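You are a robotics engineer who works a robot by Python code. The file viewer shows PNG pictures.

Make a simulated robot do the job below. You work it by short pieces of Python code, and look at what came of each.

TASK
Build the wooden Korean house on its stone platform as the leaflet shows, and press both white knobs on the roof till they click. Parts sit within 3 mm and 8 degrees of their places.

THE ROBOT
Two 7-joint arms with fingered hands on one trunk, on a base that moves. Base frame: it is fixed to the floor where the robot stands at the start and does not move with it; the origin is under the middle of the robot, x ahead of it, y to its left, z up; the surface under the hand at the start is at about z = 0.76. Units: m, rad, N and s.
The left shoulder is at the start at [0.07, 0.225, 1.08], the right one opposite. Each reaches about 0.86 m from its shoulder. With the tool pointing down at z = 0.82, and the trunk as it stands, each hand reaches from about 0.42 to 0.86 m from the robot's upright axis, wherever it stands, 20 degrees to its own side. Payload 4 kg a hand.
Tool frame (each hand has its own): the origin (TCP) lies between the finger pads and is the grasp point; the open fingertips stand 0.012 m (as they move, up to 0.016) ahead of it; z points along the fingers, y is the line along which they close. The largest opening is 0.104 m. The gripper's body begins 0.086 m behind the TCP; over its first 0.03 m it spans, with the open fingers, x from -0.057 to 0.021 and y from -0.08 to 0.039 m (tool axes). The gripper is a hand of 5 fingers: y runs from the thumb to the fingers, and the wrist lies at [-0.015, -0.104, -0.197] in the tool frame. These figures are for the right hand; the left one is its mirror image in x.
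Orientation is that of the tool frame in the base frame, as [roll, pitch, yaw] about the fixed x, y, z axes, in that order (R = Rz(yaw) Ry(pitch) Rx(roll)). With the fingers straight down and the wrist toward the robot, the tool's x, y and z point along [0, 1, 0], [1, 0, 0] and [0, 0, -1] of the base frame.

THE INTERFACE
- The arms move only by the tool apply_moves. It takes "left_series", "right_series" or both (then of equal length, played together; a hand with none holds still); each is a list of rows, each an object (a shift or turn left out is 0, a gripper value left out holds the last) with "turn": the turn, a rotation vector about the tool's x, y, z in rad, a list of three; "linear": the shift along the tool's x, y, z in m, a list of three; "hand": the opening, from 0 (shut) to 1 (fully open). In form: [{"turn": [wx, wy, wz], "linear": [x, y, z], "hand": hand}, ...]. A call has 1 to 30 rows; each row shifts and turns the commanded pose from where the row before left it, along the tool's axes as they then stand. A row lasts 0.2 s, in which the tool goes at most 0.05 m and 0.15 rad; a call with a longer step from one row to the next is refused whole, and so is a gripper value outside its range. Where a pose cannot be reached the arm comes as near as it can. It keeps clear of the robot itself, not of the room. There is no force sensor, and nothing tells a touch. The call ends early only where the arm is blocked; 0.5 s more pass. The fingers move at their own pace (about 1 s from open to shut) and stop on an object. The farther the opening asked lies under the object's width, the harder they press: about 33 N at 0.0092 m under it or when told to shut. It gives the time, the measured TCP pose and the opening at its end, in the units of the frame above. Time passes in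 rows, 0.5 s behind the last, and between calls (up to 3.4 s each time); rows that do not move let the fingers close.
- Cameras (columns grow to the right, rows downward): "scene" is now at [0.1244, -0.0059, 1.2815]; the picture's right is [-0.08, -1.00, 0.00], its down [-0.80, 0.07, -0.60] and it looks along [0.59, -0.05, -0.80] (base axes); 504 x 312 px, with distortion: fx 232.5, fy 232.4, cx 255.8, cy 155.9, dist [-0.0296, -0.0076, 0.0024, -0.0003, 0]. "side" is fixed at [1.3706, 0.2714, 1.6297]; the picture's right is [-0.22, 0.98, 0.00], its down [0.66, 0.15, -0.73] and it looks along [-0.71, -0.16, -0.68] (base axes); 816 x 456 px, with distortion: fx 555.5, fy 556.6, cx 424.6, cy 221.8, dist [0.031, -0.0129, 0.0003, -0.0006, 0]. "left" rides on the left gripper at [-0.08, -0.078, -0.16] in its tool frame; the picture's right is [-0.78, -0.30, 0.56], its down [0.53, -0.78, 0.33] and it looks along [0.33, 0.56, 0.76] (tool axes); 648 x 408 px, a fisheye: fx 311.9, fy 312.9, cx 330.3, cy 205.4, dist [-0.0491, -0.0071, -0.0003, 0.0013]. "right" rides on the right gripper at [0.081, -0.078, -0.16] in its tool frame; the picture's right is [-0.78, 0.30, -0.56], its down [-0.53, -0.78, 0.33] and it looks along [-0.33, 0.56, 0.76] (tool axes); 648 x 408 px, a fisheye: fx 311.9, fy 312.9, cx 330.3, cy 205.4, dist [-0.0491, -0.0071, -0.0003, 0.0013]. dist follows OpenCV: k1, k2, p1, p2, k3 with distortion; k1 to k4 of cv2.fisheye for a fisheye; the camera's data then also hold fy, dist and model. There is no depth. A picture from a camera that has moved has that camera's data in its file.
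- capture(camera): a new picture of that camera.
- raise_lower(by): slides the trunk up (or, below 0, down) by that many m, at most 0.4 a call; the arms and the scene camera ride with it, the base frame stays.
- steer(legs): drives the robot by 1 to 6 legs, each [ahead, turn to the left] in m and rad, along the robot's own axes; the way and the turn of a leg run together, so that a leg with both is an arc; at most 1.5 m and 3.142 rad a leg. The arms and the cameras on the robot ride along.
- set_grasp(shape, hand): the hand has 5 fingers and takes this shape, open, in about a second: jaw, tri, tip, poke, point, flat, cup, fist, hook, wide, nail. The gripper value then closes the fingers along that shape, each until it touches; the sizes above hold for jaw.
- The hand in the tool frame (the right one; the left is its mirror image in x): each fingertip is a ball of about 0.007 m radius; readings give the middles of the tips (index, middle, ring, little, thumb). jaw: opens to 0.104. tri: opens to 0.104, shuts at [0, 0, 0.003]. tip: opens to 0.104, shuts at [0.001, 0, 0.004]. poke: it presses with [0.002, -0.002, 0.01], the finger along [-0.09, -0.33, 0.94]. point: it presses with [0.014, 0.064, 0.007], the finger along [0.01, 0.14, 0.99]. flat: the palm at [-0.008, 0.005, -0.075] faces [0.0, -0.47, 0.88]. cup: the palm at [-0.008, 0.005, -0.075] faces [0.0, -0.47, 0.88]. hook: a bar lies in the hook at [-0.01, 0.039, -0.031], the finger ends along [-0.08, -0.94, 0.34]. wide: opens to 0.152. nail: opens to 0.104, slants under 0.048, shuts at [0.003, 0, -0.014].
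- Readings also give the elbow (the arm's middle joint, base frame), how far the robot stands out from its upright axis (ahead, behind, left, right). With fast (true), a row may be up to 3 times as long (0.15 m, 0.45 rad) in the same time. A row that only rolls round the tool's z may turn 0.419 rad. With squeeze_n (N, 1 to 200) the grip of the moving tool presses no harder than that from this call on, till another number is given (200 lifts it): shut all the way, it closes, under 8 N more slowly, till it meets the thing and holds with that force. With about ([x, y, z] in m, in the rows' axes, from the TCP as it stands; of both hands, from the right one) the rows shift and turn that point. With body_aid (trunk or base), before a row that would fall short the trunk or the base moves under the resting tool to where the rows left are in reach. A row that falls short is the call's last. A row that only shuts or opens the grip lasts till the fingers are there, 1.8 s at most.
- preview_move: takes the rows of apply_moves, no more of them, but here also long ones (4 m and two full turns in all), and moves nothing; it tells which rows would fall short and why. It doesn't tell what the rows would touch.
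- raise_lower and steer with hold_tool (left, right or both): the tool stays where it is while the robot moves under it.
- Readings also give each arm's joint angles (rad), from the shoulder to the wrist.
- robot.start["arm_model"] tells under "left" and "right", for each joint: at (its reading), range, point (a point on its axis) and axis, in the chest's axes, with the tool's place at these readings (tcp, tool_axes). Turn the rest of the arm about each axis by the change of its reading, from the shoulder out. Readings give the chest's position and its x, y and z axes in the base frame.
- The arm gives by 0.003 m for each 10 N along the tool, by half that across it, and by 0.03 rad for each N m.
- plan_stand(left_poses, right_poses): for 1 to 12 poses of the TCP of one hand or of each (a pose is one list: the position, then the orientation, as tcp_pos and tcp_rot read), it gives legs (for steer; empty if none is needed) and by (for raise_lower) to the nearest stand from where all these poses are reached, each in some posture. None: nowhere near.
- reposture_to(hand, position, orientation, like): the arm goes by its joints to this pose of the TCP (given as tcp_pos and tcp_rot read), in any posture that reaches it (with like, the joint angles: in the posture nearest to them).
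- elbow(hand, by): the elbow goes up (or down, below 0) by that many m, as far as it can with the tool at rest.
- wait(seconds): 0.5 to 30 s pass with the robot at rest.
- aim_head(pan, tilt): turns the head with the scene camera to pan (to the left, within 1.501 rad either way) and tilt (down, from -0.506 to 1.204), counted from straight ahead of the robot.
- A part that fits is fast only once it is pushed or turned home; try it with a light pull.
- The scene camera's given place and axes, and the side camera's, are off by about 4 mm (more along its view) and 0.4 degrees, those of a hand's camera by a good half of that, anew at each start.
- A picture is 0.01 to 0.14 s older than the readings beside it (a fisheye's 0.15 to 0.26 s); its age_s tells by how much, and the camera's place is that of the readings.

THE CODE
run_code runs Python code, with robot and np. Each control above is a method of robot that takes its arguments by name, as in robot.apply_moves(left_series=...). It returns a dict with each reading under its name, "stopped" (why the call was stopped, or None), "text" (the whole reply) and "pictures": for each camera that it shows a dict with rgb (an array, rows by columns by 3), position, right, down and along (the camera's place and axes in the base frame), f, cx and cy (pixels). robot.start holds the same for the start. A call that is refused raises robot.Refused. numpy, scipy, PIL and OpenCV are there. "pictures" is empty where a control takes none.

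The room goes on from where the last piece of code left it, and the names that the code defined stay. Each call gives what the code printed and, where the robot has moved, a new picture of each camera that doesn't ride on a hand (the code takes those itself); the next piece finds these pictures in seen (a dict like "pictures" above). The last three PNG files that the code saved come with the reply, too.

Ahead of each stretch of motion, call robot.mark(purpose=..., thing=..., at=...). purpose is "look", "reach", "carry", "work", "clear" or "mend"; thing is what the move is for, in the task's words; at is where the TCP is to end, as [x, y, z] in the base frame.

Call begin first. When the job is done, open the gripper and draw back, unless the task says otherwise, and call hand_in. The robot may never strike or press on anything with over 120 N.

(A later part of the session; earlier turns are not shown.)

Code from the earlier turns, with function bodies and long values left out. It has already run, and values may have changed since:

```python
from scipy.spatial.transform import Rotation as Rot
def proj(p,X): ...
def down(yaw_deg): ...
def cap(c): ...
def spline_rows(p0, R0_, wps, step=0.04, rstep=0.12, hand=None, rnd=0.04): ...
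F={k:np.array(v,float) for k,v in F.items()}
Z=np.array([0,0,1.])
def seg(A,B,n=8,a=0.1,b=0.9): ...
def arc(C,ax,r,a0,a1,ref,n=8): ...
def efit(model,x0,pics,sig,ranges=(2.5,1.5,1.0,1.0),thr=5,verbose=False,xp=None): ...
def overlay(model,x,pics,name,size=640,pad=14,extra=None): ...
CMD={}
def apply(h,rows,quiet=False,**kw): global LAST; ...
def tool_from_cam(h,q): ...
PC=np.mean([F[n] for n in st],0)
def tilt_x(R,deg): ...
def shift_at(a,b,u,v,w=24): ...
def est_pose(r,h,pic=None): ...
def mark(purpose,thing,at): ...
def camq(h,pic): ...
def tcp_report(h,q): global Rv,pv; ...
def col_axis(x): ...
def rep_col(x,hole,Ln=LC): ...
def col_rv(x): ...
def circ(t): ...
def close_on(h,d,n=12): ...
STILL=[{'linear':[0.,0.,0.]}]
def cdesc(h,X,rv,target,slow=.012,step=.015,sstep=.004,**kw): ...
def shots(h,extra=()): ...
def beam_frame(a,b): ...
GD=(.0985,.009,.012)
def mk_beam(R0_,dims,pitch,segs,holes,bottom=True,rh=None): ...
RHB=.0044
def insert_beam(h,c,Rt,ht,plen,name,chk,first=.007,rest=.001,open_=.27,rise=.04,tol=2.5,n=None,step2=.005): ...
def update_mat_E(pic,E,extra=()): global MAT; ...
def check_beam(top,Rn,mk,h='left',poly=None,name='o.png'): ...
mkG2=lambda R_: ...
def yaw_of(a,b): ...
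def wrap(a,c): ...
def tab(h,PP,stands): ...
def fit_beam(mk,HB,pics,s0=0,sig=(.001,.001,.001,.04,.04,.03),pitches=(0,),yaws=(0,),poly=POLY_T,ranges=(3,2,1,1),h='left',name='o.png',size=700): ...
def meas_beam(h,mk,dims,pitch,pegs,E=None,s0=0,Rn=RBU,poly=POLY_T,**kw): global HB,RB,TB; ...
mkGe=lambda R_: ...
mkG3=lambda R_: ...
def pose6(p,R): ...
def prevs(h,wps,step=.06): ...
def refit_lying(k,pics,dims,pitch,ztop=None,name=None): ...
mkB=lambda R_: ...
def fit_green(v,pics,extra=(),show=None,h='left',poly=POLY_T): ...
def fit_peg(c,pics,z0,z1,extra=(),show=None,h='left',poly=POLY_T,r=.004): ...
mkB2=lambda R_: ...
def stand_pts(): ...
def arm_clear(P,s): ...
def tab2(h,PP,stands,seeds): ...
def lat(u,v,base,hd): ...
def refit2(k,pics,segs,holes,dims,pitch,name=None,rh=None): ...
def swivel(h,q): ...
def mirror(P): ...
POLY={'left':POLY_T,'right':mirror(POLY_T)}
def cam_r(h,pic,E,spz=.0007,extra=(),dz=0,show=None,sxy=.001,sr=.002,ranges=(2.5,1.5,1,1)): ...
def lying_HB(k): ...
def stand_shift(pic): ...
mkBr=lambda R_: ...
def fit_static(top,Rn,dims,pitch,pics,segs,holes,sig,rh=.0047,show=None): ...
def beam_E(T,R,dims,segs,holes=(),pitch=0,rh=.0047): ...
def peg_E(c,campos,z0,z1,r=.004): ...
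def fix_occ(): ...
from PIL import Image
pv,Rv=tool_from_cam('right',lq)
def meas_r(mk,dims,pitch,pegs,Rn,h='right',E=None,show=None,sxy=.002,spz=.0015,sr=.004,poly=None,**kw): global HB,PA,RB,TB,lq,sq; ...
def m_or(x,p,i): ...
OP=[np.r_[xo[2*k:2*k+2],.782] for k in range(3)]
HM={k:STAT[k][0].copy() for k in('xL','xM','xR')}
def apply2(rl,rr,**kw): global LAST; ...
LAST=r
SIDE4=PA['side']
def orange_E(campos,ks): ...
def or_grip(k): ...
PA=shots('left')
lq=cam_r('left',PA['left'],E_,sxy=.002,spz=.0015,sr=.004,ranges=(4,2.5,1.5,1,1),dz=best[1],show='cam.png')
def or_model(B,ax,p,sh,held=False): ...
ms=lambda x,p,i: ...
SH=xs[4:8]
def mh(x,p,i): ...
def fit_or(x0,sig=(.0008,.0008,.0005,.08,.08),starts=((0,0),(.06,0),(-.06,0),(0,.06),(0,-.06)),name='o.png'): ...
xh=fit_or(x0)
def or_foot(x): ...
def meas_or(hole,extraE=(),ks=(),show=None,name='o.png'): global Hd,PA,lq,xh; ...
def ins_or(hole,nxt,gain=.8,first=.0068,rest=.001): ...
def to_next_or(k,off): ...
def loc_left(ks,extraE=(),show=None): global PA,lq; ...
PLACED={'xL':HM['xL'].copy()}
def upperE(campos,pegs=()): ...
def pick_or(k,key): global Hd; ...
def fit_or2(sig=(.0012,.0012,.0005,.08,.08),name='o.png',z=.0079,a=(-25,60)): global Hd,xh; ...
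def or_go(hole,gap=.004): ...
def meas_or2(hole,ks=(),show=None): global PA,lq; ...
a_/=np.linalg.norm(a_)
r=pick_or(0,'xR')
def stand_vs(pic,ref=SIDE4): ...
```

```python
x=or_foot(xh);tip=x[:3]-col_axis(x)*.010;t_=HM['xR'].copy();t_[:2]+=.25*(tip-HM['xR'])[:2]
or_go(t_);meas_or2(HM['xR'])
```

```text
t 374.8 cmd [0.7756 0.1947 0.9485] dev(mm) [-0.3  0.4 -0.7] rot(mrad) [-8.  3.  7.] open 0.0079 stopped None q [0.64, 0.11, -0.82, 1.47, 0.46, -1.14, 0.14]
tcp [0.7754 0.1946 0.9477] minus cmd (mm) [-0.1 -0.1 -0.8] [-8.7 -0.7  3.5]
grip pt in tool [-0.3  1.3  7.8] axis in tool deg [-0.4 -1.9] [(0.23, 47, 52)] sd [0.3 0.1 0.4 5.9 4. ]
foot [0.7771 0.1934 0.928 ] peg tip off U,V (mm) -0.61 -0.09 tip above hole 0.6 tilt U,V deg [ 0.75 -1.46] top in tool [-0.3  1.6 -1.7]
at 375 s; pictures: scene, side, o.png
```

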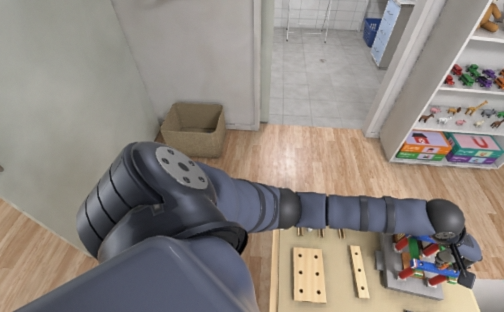

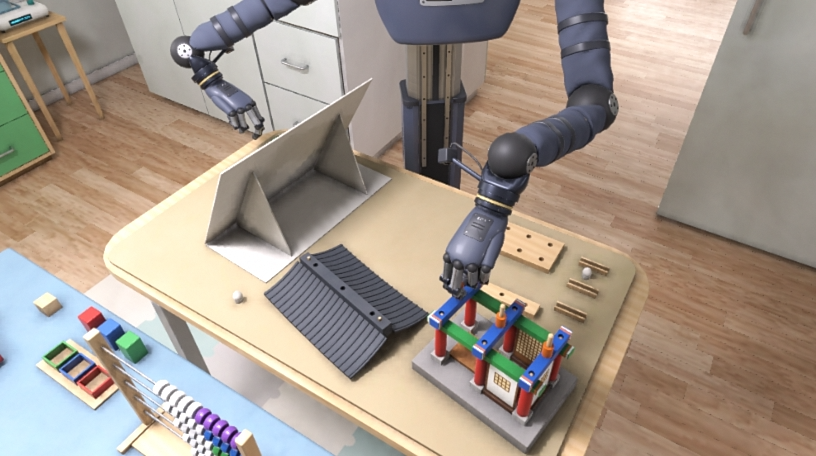

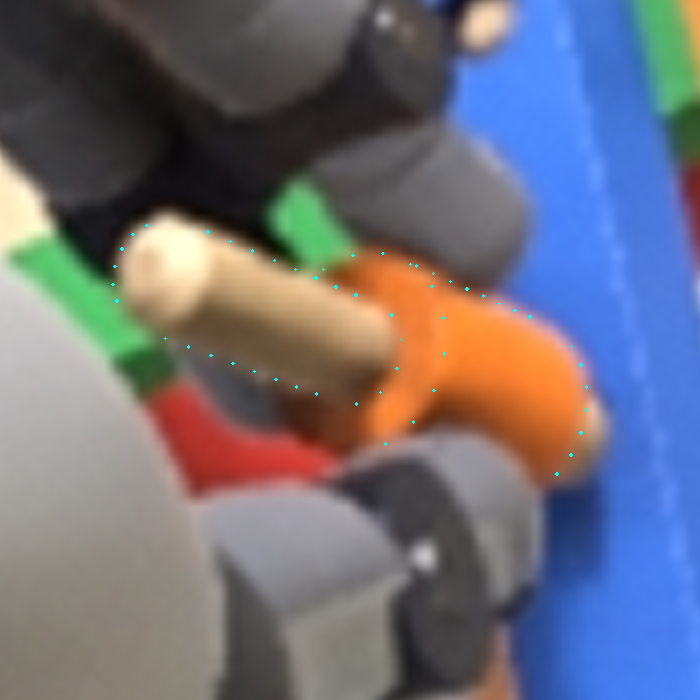

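```python
ok=ins_or(HM['xR'],0,gain=.6)
PR=cap('right');rq=camq('right',PR);print(F['g3m'],yaw_of('g3a','g3b'))
refit2('g3',[rq],[[(-.01,.078,16)]],[[0,1]],GD,.085,name='o.png')
print(F['g3m'],yaw_of('g3a','g3b'),est_pose(LAST,'right')[0],CMD['right'][0])
```

```text
t 375.7 cmd [0.7758 0.195  0.9447] dev(mm) [-0.5  0.6 -0.8] rot(mrad) [-6.  2.  8.] open 0.0079 stopped None q [0.64, 0.11, -0.82, 1.46, 0.46, -1.13, 0.14]
extra dz -0.1 part shift px ([3.809999942779541, 1.2000000476837158], 0.957)
NOT IN
[ 0.30878493 -0.41690789  0.77905309] 75.09988660592727
g3 [ 3.   0.6  0.3  0.2  0.  -2.6] [(0.2, 72, 72)]
[ 0.31178258 -0.41632963  0.77938919] 74.94925656837108 [ 0.30788425 -0.4191425   0.85355382] [ 0.30824015 -0.41811772  0.85444084]
at 376 s; pictures: scene, side, o.png
```

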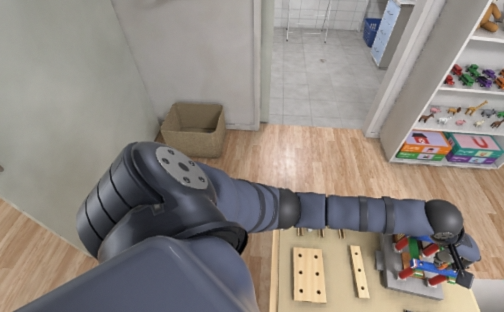

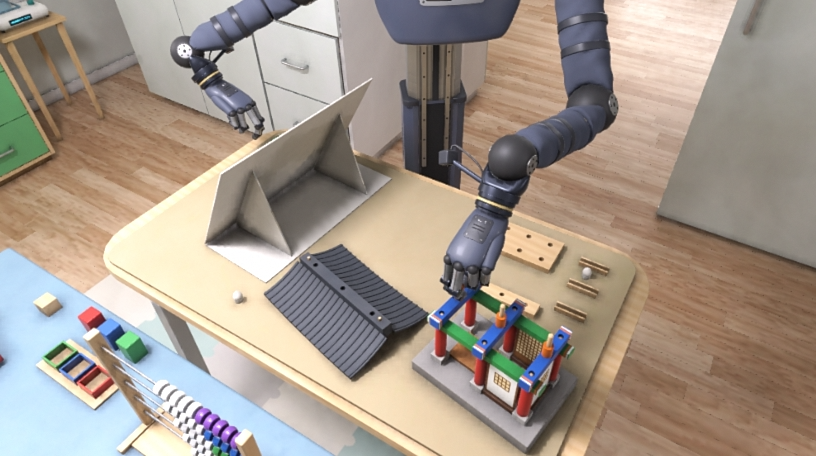

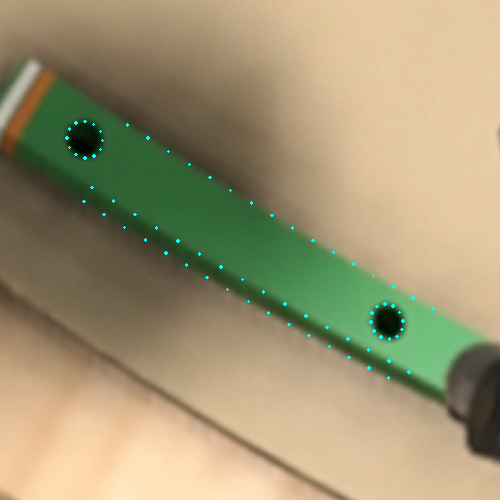

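```python
old=PA['left']
meas_or2(HM['xR'])
a=np.concatenate([old['rgb'][215:305,280:390],PA['left']['rgb'][215:305,280:390]],1);Image.fromarray(a).resize((1540,630),Image.BICUBIC).save('a.png')
print(LAST['left_fingertips'])
```

```text
tcp [0.7757 0.1958 0.9446] minus cmd (mm) [-0.1  0.7 -0.1] [-8.3  2.3  6.3]
grip pt in tool [-0.4  1.3  7.7] axis in tool deg [-1.2 -2.7] [(0.19, 48, 52)] sd [0.3 0.1 0.4 7.  4.1]
foot [0.7771 0.1943 0.925 ] peg tip off U,V (mm) 0.08 -0.69 tip above hole -2.4 tilt U,V deg [ 1.7  -0.62] top in tool [-0.2  1.8 -1.9]
[[-0.0085, 0.0124, 0.0044], [0.0097, 0.009, 0.0035], [0.025, -0.0038, -0.0653], [0.0377, -0.006, -0.0713], [0.001, -0.0108, 0.0028]]
at 376 s; pictures: o.png, a.png
```

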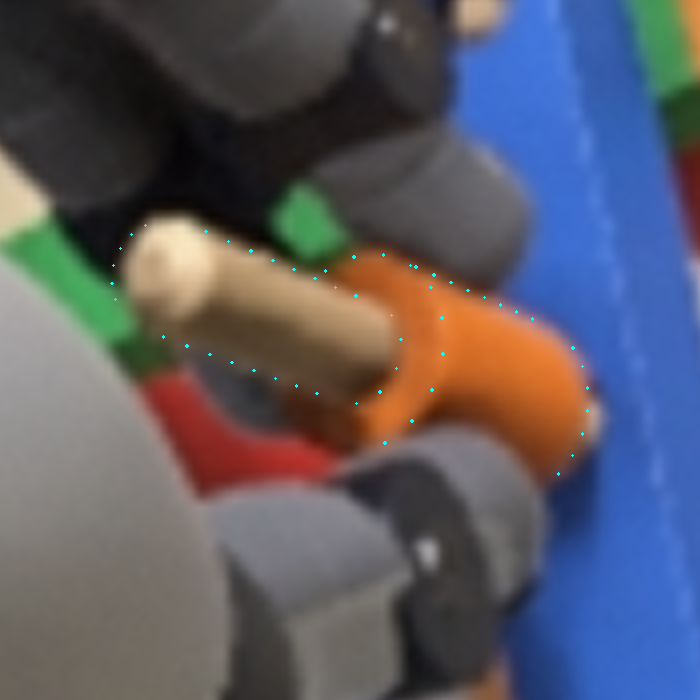

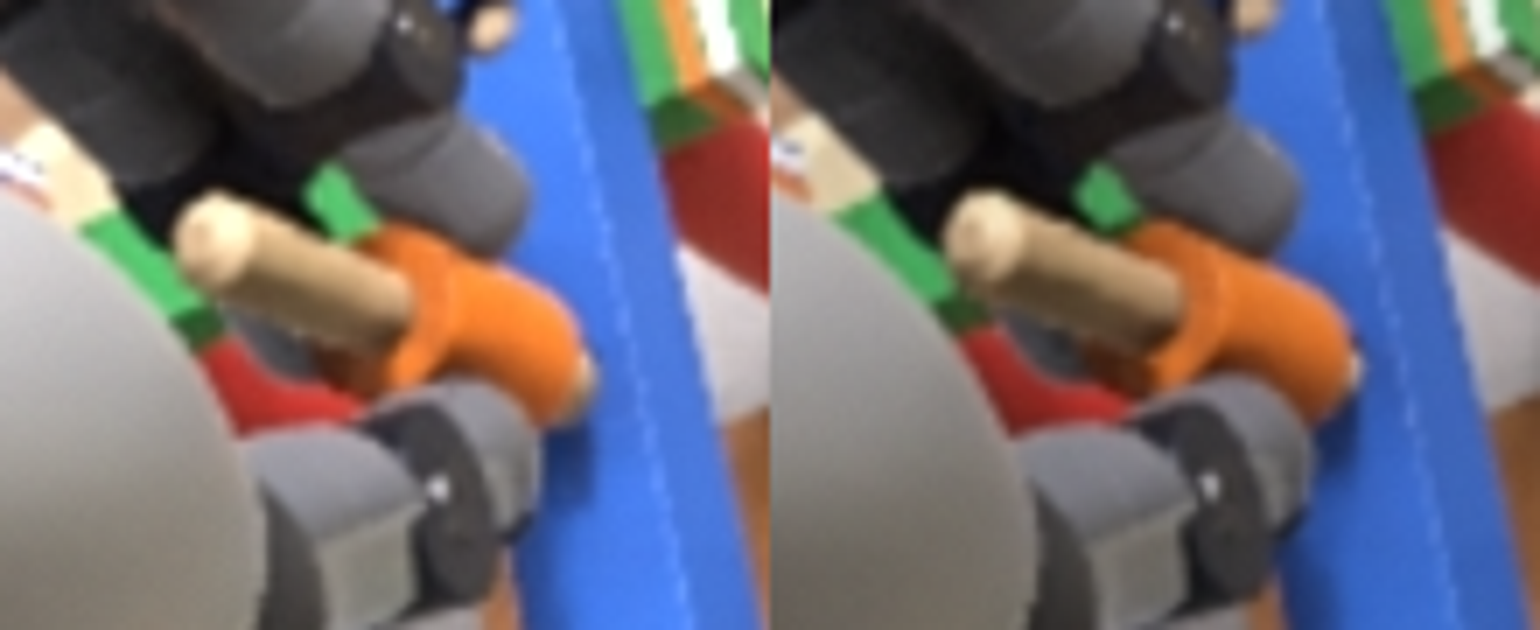

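```python
R0b=beam_frame('g3a','g3b');base=mk_beam(R0b,GD,.085,[[(-.01,.078,16)]],[[0,1]]);x0=np.r_[F['g3m'],0,0,0]
xg=efit(base,x0,[rq],[.004,.004,.003,.001,.001,.05],ranges=(2,1,1));print('free z fit',xg[:3].round(4),(efit.sd*1000).round(2))
h='left';p,R=CMD[h];p3=p-Z*.0066
r=apply(h,spline_rows(p,R,[(p3,R)],step=.0035,rnd=0)+[{'hand':.27}])
dz=(est_pose(r,h)[0]-p3)[2]+.0008;print('extra dz',dz*1000);assert dz<.002
PLACED['xR']=HM['xR'].copy();upperE.tgt=None
p,R=CMD['left']
rl=spline_rows(p,R,[(p+Z*.008,R)],step=.008,rnd=0)+spline_rows(p+Z*.008,R,[(p+Z*.052,R)],step=.022,rnd=0)+spline_rows(p+Z*.052,R,[(p+np.array([-.03,.015,.075]),R),(np.array([.60,.36,1.01]),down(-10)),(np.array([.50,.53,.98]),down(5))],step=.042,rnd=.03)
p,R=CMD['right'];dv=est_pose(LAST,'right')[0]-p;Rg=tilt_x(down(yaw_of('g3a','g3b')),-3);pg=np.r_[F['g3m'][:2]-dv[:2],.7875]
rr=spline_rows(p,R,[(pg+Z*.04,Rg),(pg+Z*.012,Rg)],step=.012,rnd=.01)+spline_rows(pg+Z*.012,Rg,[(pg,Rg)],step=.005,rnd=0)+STILL
print(len(rl),len(rr));rr=[{'linear':[0.,0.,0.]}]*max(0,len(rl)-len(rr))+rr
t=robot.preview_move(left_series=rl+[{}]*0+[{'linear':[0.,0.,0.]}]*(len(rr)-len(rl)),right_series=rr)['text'];print(t[:100]);assert 'every row is in reach' in t
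mark('reach','green ridge beam',pg)
r=apply2(rl,rr)
PR=cap('right');rq=camq('right',PR);Image.fromarray(PR['rgb']).save('r.png')
base=mk_beam(R0b,GD,.085,[[(.0,.078,16)]],[[0,1]]);xg2=efit(base,np.r_[F['g3m'],0,0,0],[rq],[.004,.004,.003,.001,.001,.05],ranges=(4,2,1,1));print('free z fit',xg2[:3].round(4),(efit.sd*1000).round(2),efit.rms)
pv,Rv=tool_from_cam('right',rq);print('beam top in tool',Rv.T@(xg2[:3]-pv)*1000);overlay(base,xg2,[rq],'o.png',size=600,pad=20)
```

```text
free z fit [ 0.3116 -0.4166  0.7802] [0.13 0.16 0.44 1.   1.   1.45]
t 377.5 cmd [0.7758 0.195  0.9381] dev(mm) [-1.  -0.3 -0.1] rot(mrad) [-6.  2.  7.] open 0.0289 stopped None q [0.63, 0.11, -0.82, 1.45, 0.45, -1.12, 0.13]
extra dz 0.6964096932575485
16 9
every row is in reach
left fingertips at the last pose, as now bent (base frame): [[0.523, 0.524, 0.
left t 381.3 cmd [0.5  0.53 0.98] dev(mm) [-2.  -1.7 -2.9] rot [-5.  2. -2.] open 0.0289 stopped None [-0.32, 1.17, 0.02, 2.13, 0.9, -0.89, 0.3]
right t 381.3 cmd [ 0.3121 -0.4153  0.7875] dev(mm) [-0.3  0.4 -1.8] rot [-5.  4.  5.] open 0.0336 stopped None [-0.94, 0.19, 1.02, 1.32, 1.51, -1.58, -2.39]
free z fit [ 0.3127 -0.418   0.7819] [0.09 0.12 0.23 1.   1.   1.37] [(0.1, 71, 72)]
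beam top in tool [-0.92789757 -2.76348514  5.13212512]
at 381 s; pictures: scene, side, r.png, o.png
```

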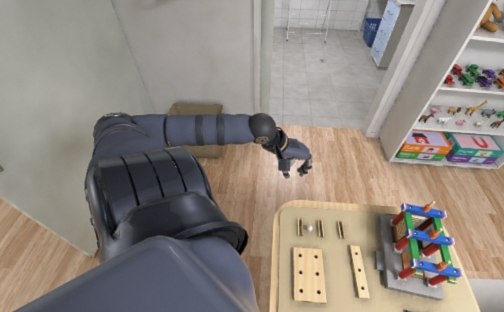

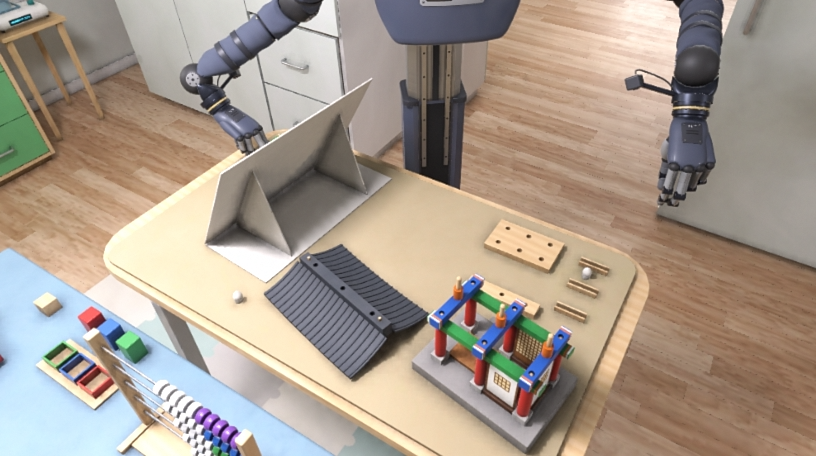

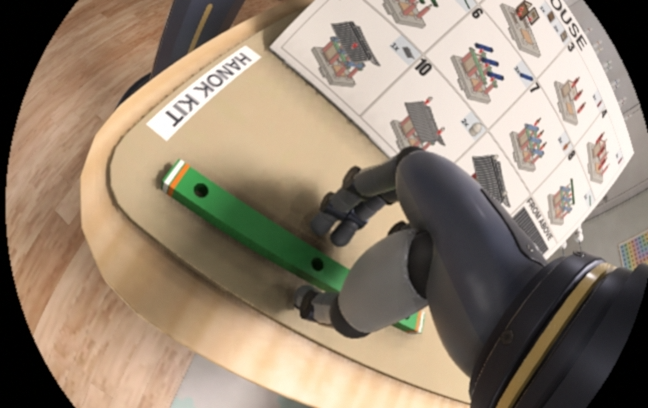

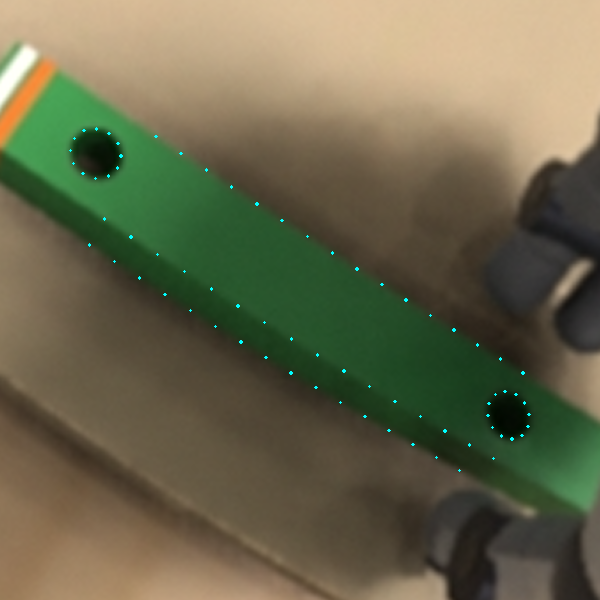

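```python
SIDE5=cap('side');SCN5=cap('scene')
Rg3=Rot.from_rotvec(xg2[3:]).as_matrix()@R0b;Rg3=Rg3 if Rg3[:,0]@Rv[:,0]>0 else Rg3@np.diag([-1,-1,1])
r=close_on('right',[-.0005,-.0018,0.],n=16)
HB=(np.array([-.0004,-.0006,.005]),Rv.T@Rg3)
mark('carry','green ridge beam',np.r_[PC[:2],.995])
p,R=CMD['right']
r=apply('right',spline_rows(p,R,[(p+Z*.02,R)],step=.008,rnd=0)+STILL)
PA=shots('right');Image.fromarray(PA['right']['rgb']).save('r.png')
lq=camq('right',PA['right']);pv,Rv=tool_from_cam('right',lq)
mkGr=lambda R_: mk_beam(R_,GD,.085,[[(.008,.076,14)],[(-.076,-.035,8),(.035,.076,8)]],[[0,1],[-1,1]])
TB,RB=fit_beam(mkGr,HB,[lq],poly=POLY['right'],yaws=(0,-.03,.03),sig=(.0015,.0015,.001,.03,.03,.04))
print(Rv.T@(TB-pv),np.degrees(Rot.from_matrix(HB[1].T@Rv.T@RB).as_rotvec()))
```

```text
t 383.0 cmd [ 0.3121 -0.4172  0.7874] dev(mm) [-0.2  0.4  1.5] rot(mrad) [-6.  6.  2.] open 0.0118 stopped None q [-0.94, 0.2, 1.02, 1.32, 1.51, -1.58, -2.39]
  tips [[0.0081, 0.0076, 0.003], [-0.0092, 0.0105, 0.002], [-0.0248, -0.0071, -0.0603], [-0.0366, -0.0083, -0.0659], [0.0007, -0.0085, 0.0008]] (array([-0.00167446,  0.00234199]), np.float64(0.011098955868199699))
t 384.2 cmd [ 0.3121 -0.4172  0.8074] dev(mm) [ 0.1  0.3 -1.9] rot(mrad) [-7.  5.  4.] open 0.0098 stopped None q [-0.97, 0.19, 1.04, 1.38, 1.53, -1.6, -2.35]
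beam fit [-0.1  0.6 -0. ] [-0.53  0.07  1.  ] [(0.44, 17, 65)] sd [ 0.5  0.4  0.8 25.1 27.1 14.4]
[-0.0001513  -0.0000059   0.00504677] [-0.53467118  0.07032986  0.9970748 ]
at 384 s; pictures: scene, side, r.png, o.png
```

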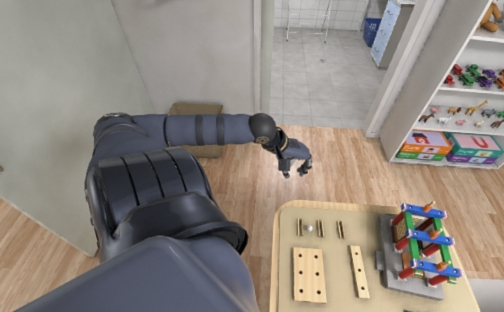

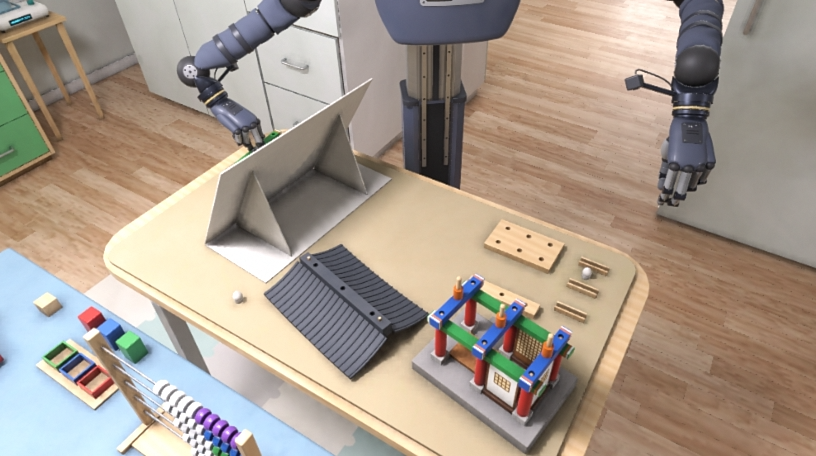

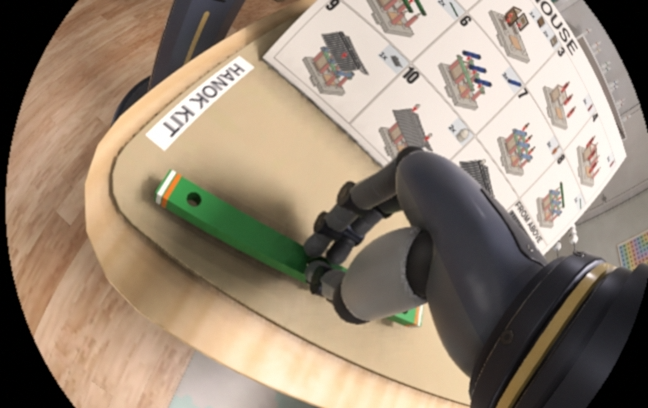

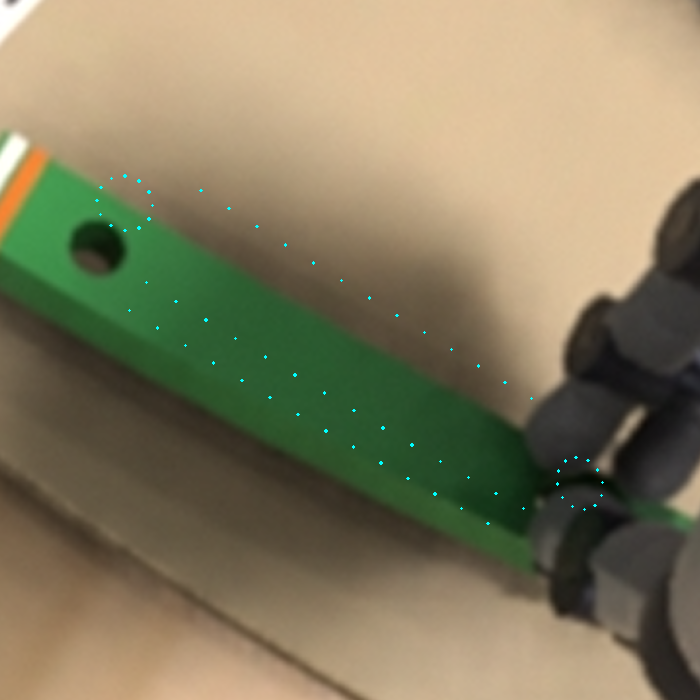

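```python
rq=lq;best=None
base=mk_beam(R0b,GD,.085,[[(.02,.078,16)]],[[1]])
def base2(x,p,i):
    E=base(x,p,i);R=Rot.from_rotvec(x[3:6]).as_matrix()@R0b;return np.concatenate([E,arc(x[:3]-R[:,0]*.085,Z,RHB,0,330,R[:,0],12)])
for dy in np.arange(-.006,.0061,.002):
  for dz in(0,.003,.006):
    x0=np.r_[xg2[:2],.779+dz,0,0,0]+np.r_[R0b[:,1]*dy,0,0,0]
    x=efit(base2,x0,[rq],[.004,.004,.004,.001,.001,.05],ranges=(4,2,1,1));m=efit.rms[0];sc=(m[0] or 1)+2*(1-m[1]/m[2])
    if best is None or sc<best[0]: best=(sc,x,efit.rms,efit.sd)
xg3=best[1];print(xg3.round(4),best[2],(best[3]*1000).round(2));overlay(base2,xg3,[rq],'o.png',size=900,pad=20)
print('beam top in tool',Rv.T@(xg3[:3]-pv)*1000,'pv',pv,'est',est_pose(LAST,'right')[0],LAST['right_tcp_pos'],LAST['right_fingertips'])
```

```text
[ 0.3098 -0.4235  0.7841 -0.     -0.      0.0014] [(0.22, 33, 72)] [0.25 0.14 0.35 1.   1.   1.36]
beam top in tool [-0.46131485 -8.38172546 21.3342291 ] pv [ 0.31129995 -0.41622989  0.80575513] est [ 0.31221592 -0.41687128  0.80546671] [0.3183, -0.4169, 0.8046] [[0.0073, 0.007, 0.003], [-0.0095, 0.0104, 0.0025], [-0.0252, -0.0051, -0.0655], [-0.0373, -0.0057, -0.0705], [-0.0009, -0.008, 0.0009]]
at 384 s; pictures: o.png
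```

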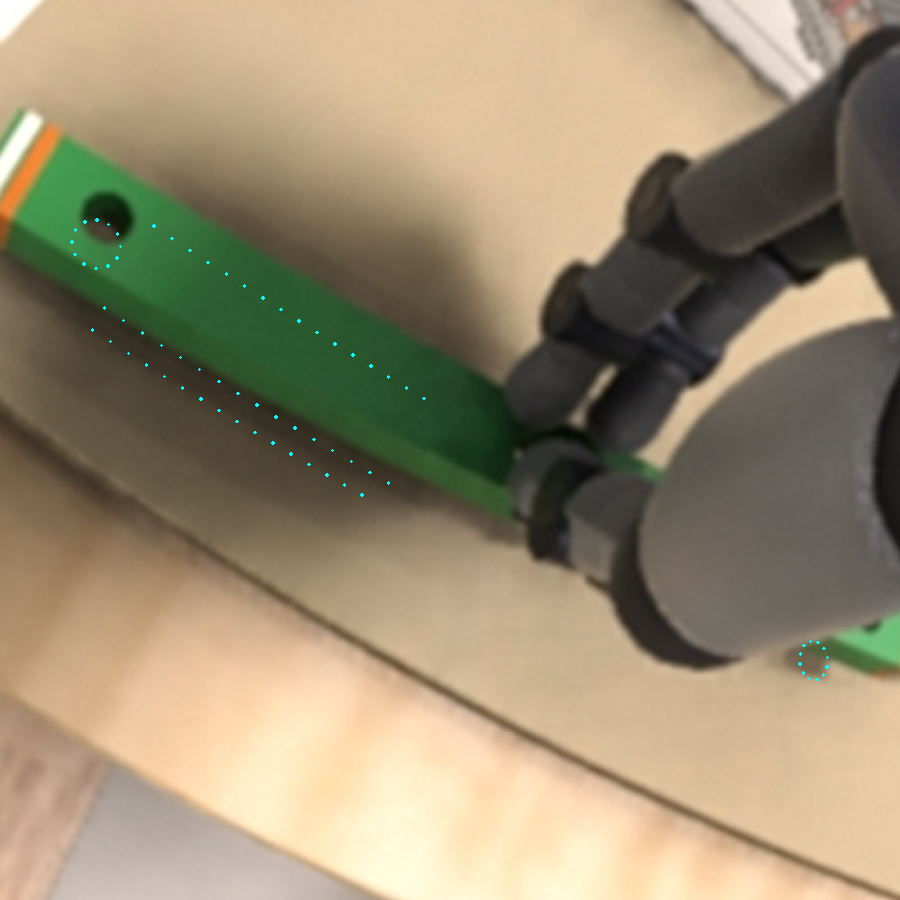

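```python
PB=shots('right')
a=np.concatenate([PR['rgb'][150:360,140:440],PB['right']['rgb'][150:360,140:440]],0);Image.fromarray(a).resize((1050,1470),Image.BICUBIC).save('a.png')
b=np.concatenate([SIDE5['rgb'][100:180,210:310],PB['side']['rgb'][100:180,210:310]],1);Image.fromarray(b).resize((1600,640),Image.BICUBIC).save('b.png')
```

```text
at 384 s; pictures: a.png, b.png
```

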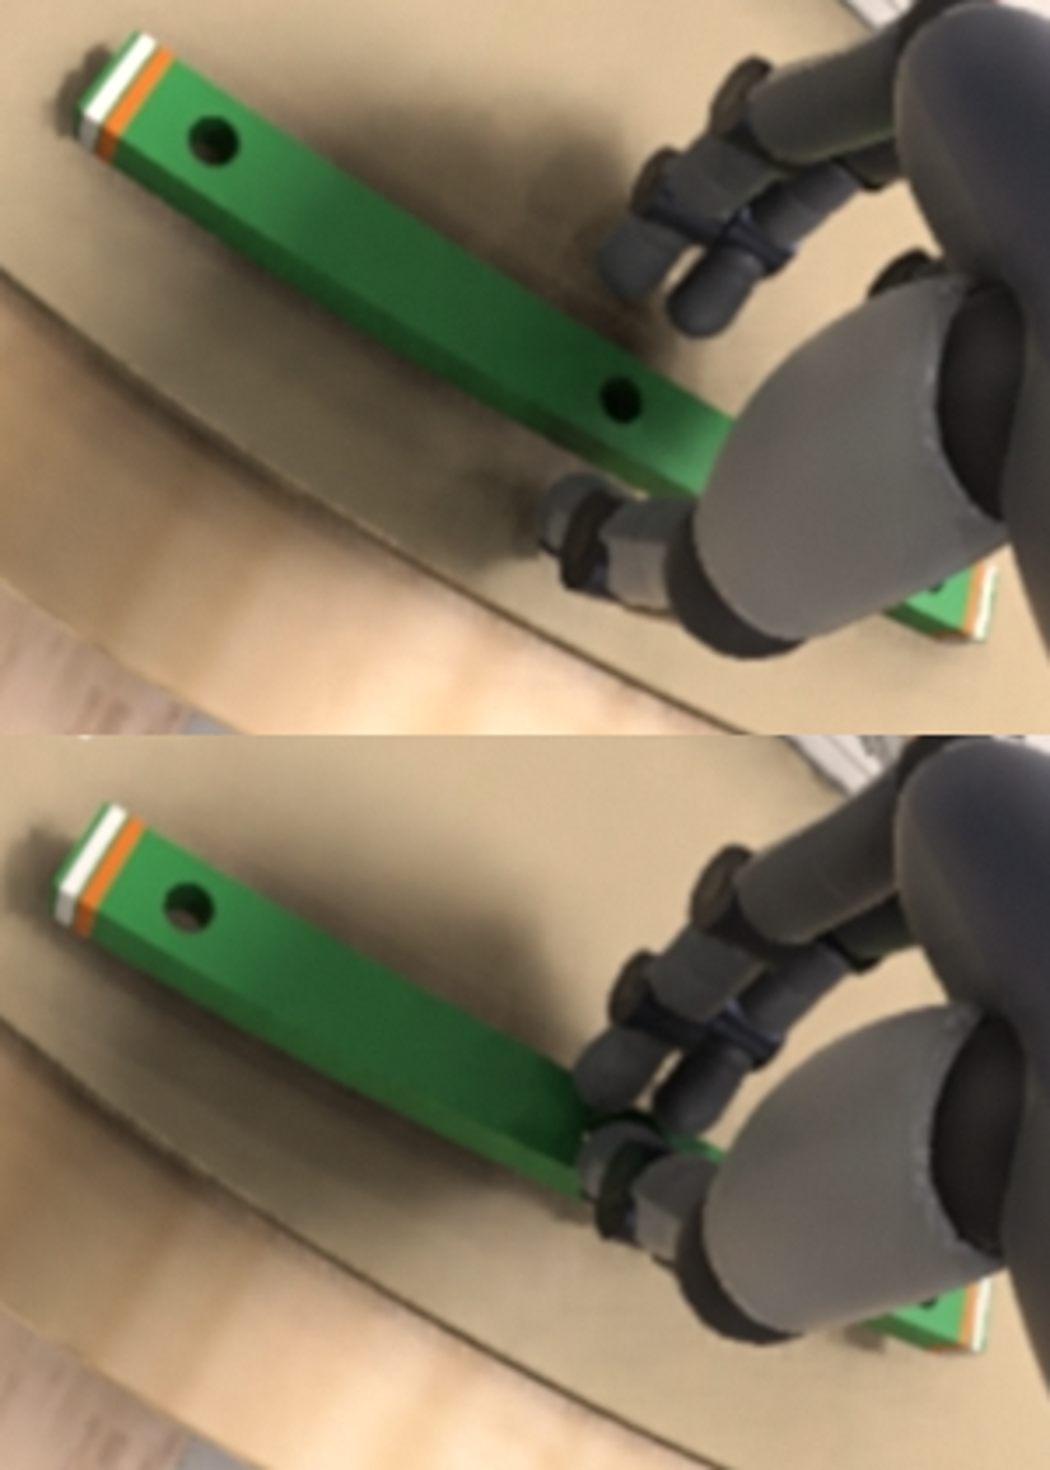

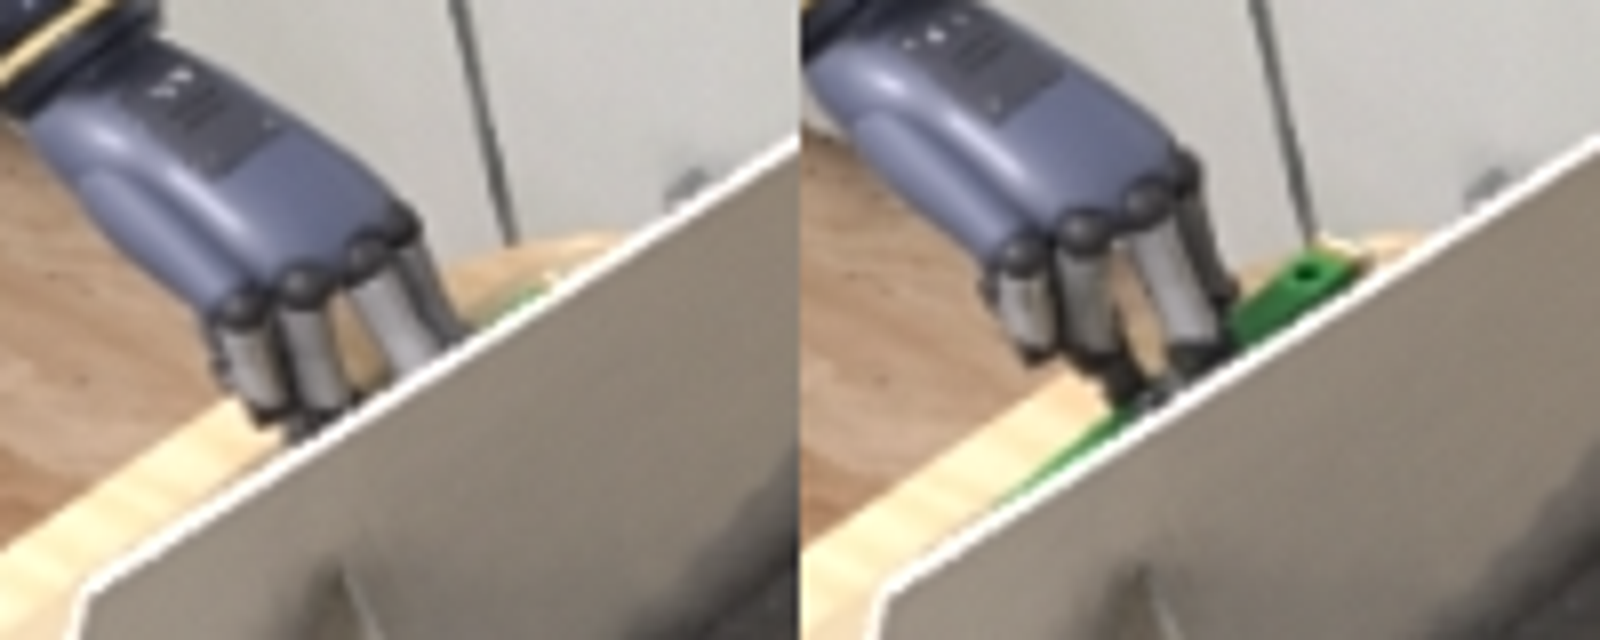

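```python
p,R=CMD['right'];p2=np.r_[p[:2],.7888]
mark('mend','green ridge beam',p2)
r=apply('right',spline_rows(p,R,[(p2,R)],step=.006,rnd=0)+[{'hand':.33}]+STILL)
PR=cap('right');rq=camq('right',PR);pv,Rv=tool_from_cam('right',rq);best=None
base=mk_beam(R0b,GD,.085,[[(.0,.078,16)]],[[0,1]])
for dy in np.arange(-.008,.0081,.002):
  for yw in(0,.04,-.04):
    x0=np.r_[xg2[:3]+R0b[:,1]*dy,0,0,yw]
    x=efit(base,x0,[rq],[.004,.004,.003,.001,.001,.05],ranges=(4,2,1,1));m=efit.rms[0];sc=(m[0] or 1)+2*(1-m[1]/m[2])
    if best is None or sc<best[0]: best=(sc,x,efit.rms,efit.sd)
xg3=best[1];print(xg3.round(4),best[2],(best[3]*1000).round(2));overlay(base,xg3,[rq],'o.png',size=800,pad=20)
print('beam top in tool',Rv.T@(xg3[:3]-pv)*1000,'pv',pv,'est',est_pose(LAST,'right')[0],LAST['right_tcp_pos'],LAST['right_fingertips'])
```

```text
t 386.3 cmd [ 0.3121 -0.4172  0.7888] dev(mm) [ 0.5  0.8 -0.5] rot(mrad) [-3.  3.  3.] open 0.0333 stopped None q [-0.94, 0.2, 1.02, 1.32, 1.51, -1.58, -2.39]
[ 0.3196 -0.4076  0.7806  0.     -0.      0.0591] [(0.2, 38, 72)] [0.75 0.57 1.19 1.   1.   4.08]
beam top in tool [-5.33366059 10.68499435  7.46160013] pv [ 0.31169471 -0.41689006  0.78756485] est [ 0.31263469 -0.41639148  0.78833684] [0.3192, -0.4163, 0.7882] [[0.0086, 0.0239, 0.0038], [-0.0083, 0.0244, 0.0043], [-0.0248, -0.007, -0.0569], [-0.0368, -0.0091, -0.0619], [-0.0007, -0.0246, 0.0032]]
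at 387 s; pictures: scene, side, o.png
```

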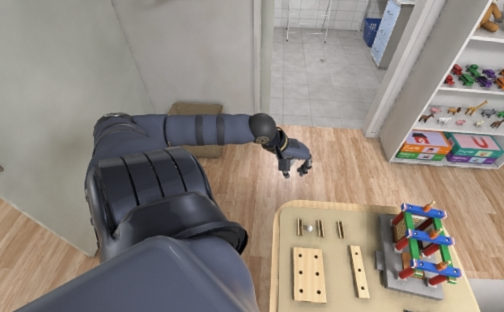

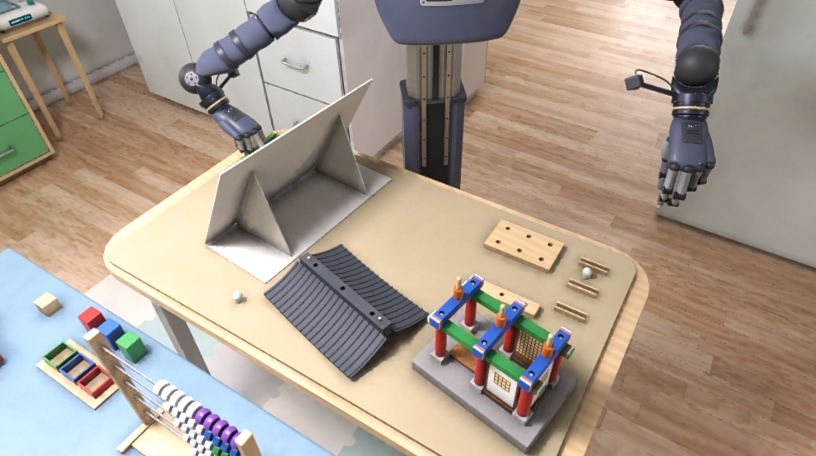

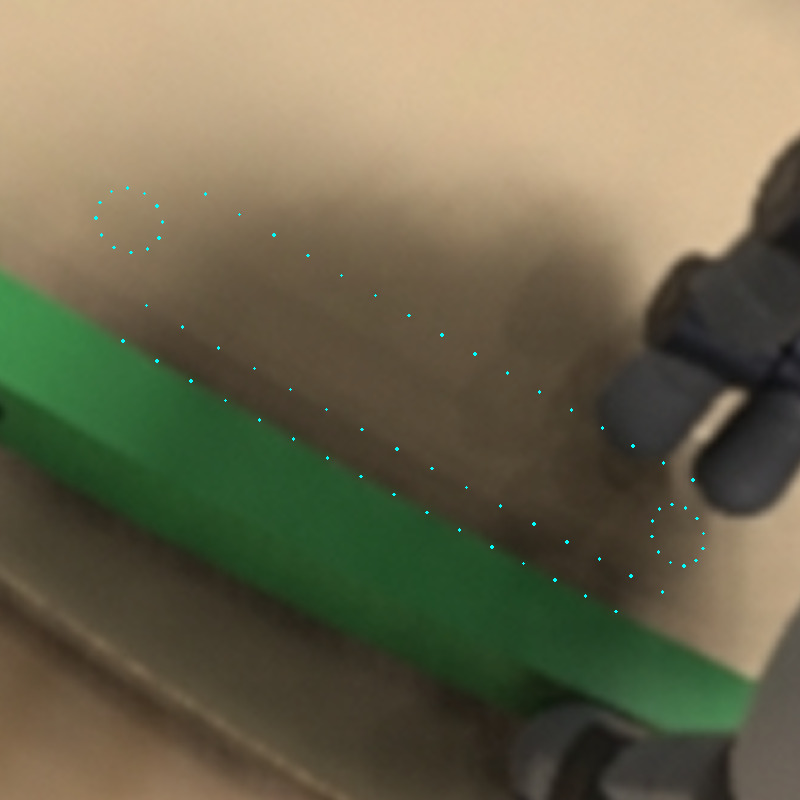

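```python
Image.fromarray(PR['rgb'][130:390,110:460]).resize((1400,1040),Image.BICUBIC).save('a.png')
S=cap('side');Image.fromarray(S['rgb'][100:180,210:310]).resize((1000,800),Image.BICUBIC).save('b.png')
```

```text
at 387 s; pictures: a.png, b.png
```

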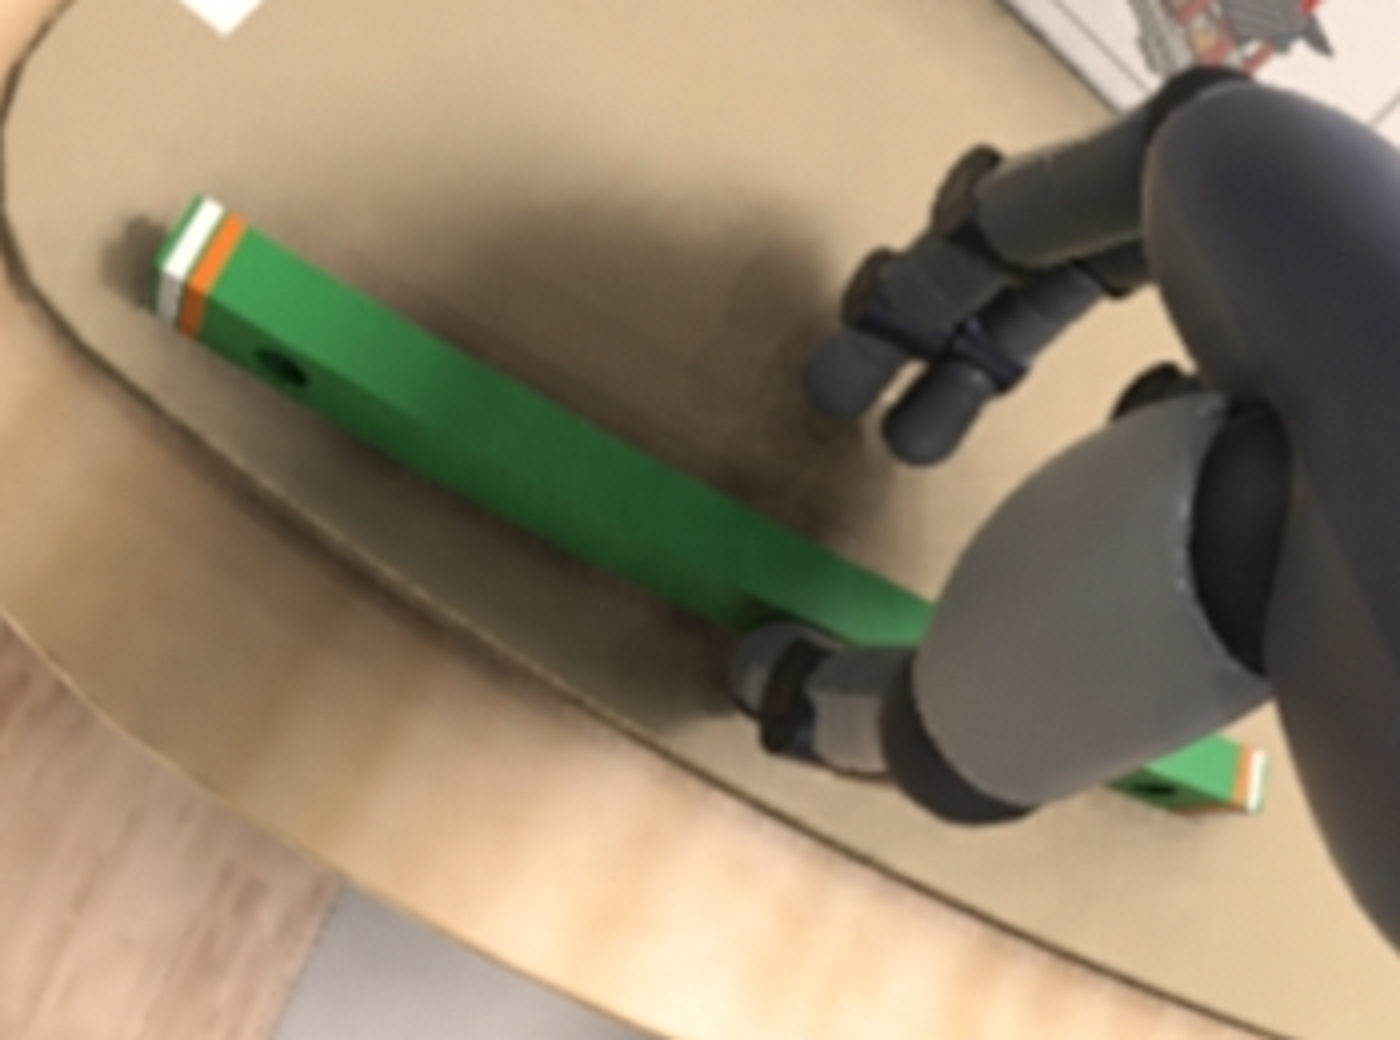

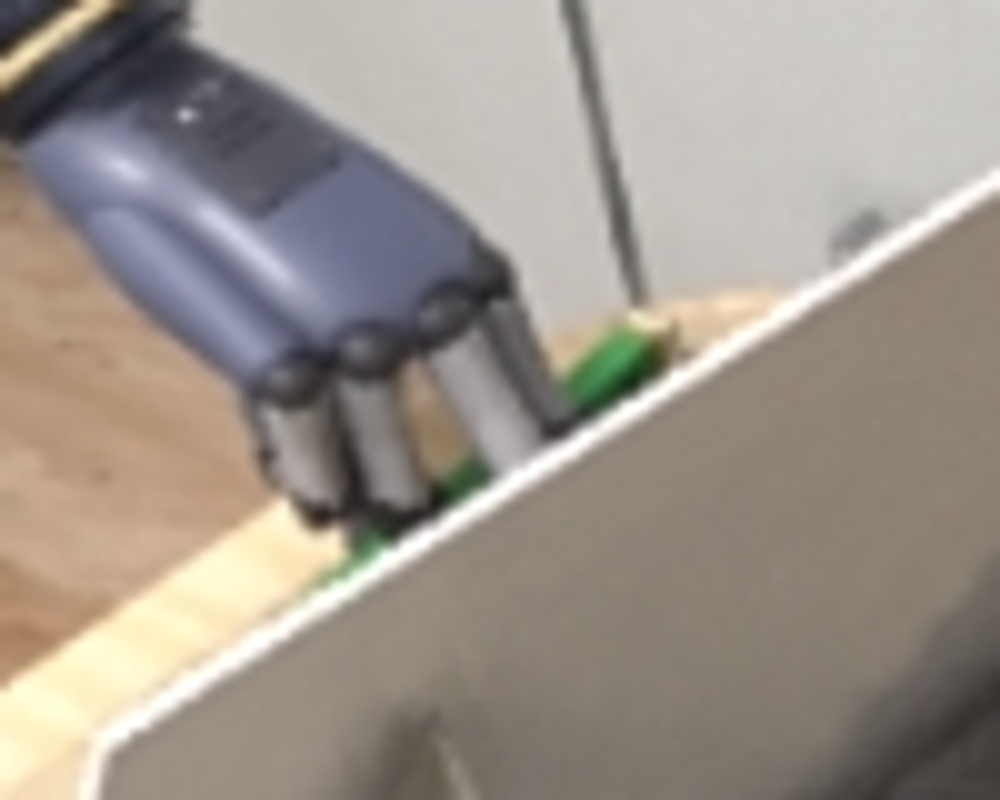

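```python
Rs0=R0b if R0b[:,0]@Rv[:,0]>0 else R0b@np.diag([-1,-1,1])
print(Rv.T@Rs0)
def m_side(x,p,i):
    R=Rot.from_rotvec(x[3:6]).as_matrix()@Rs0;C=x[:3];a,b,n=R.T
    sg=np.sign((p['position']-C)@b);o=[]
    for sb in(1,-1): o+=[seg(C+a*.005+b*sb*.006,C+a*.085+b*sb*.006,14,0,1),seg(C-a*.09+b*sb*.006,C-a*.08+b*sb*.006,3,0,1)]
    o.append(seg(C+a*.015+b*sg*.006-n*.018,C+a*.085+b*sg*.006-n*.018,12,0,1))
    for j in(1,-1): o.append(arc(C+a*j*.085+b*sg*.006-n*.009,b,.0046,0,330,a,12 if j>0 else 6))
    return np.concatenate(o)
best=None
for dy in np.arange(-.016,-.005,.002):
  for yw in(0,.03,-.03,.06,-.06):
    x0=np.r_[(pv+Rv[:,1]*dy)[:2],.786,0,0,yw]
    x=efit(m_side,x0,[rq],[.004,.004,.003,.02,.02,.05],ranges=(4,2,1,1));m=efit.rms[0];sc=(m[0] or 1)+2*(1-m[1]/m[2])
    if best is None or sc<best[0]: best=(sc,x,efit.rms,efit.sd)
xs_=best[1];print(xs_.round(4),best[2],(best[3]*1000).round(2));overlay(m_side,xs_,[rq],'o.png',size=1000,pad=20)
print('top in tool',Rv.T@(xs_[:3]-pv)*1000,np.degrees(Rs0.T@xs_[3:]))
print('tips px',proj(rq,pv+np.array(LAST['right_fingertips'])[[0,1,4]]@Rv.T))
```

```text
[[ 0.99995952  0.00501282  0.00747187]
 [ 0.00467162 -0.99897592  0.0450033 ]
 [ 0.00768982 -0.04496657 -0.9989589 ]]
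[ 0.3073 -0.4309  0.7904 -0.0023 -0.0397  0.0447] [(0.2, 51, 64)] [0.19 0.31 0.72 8.64 8.63 3.66]
top in tool [  0.70976171 -14.4810352   -3.43866491] [-0.46207675  2.23094925  2.56149768]
tips px [[319.5099338  221.40172543]
 [338.91391904 233.92822907]
 [306.96321917 294.01267465]]
at 387 s; pictures: o.png
```

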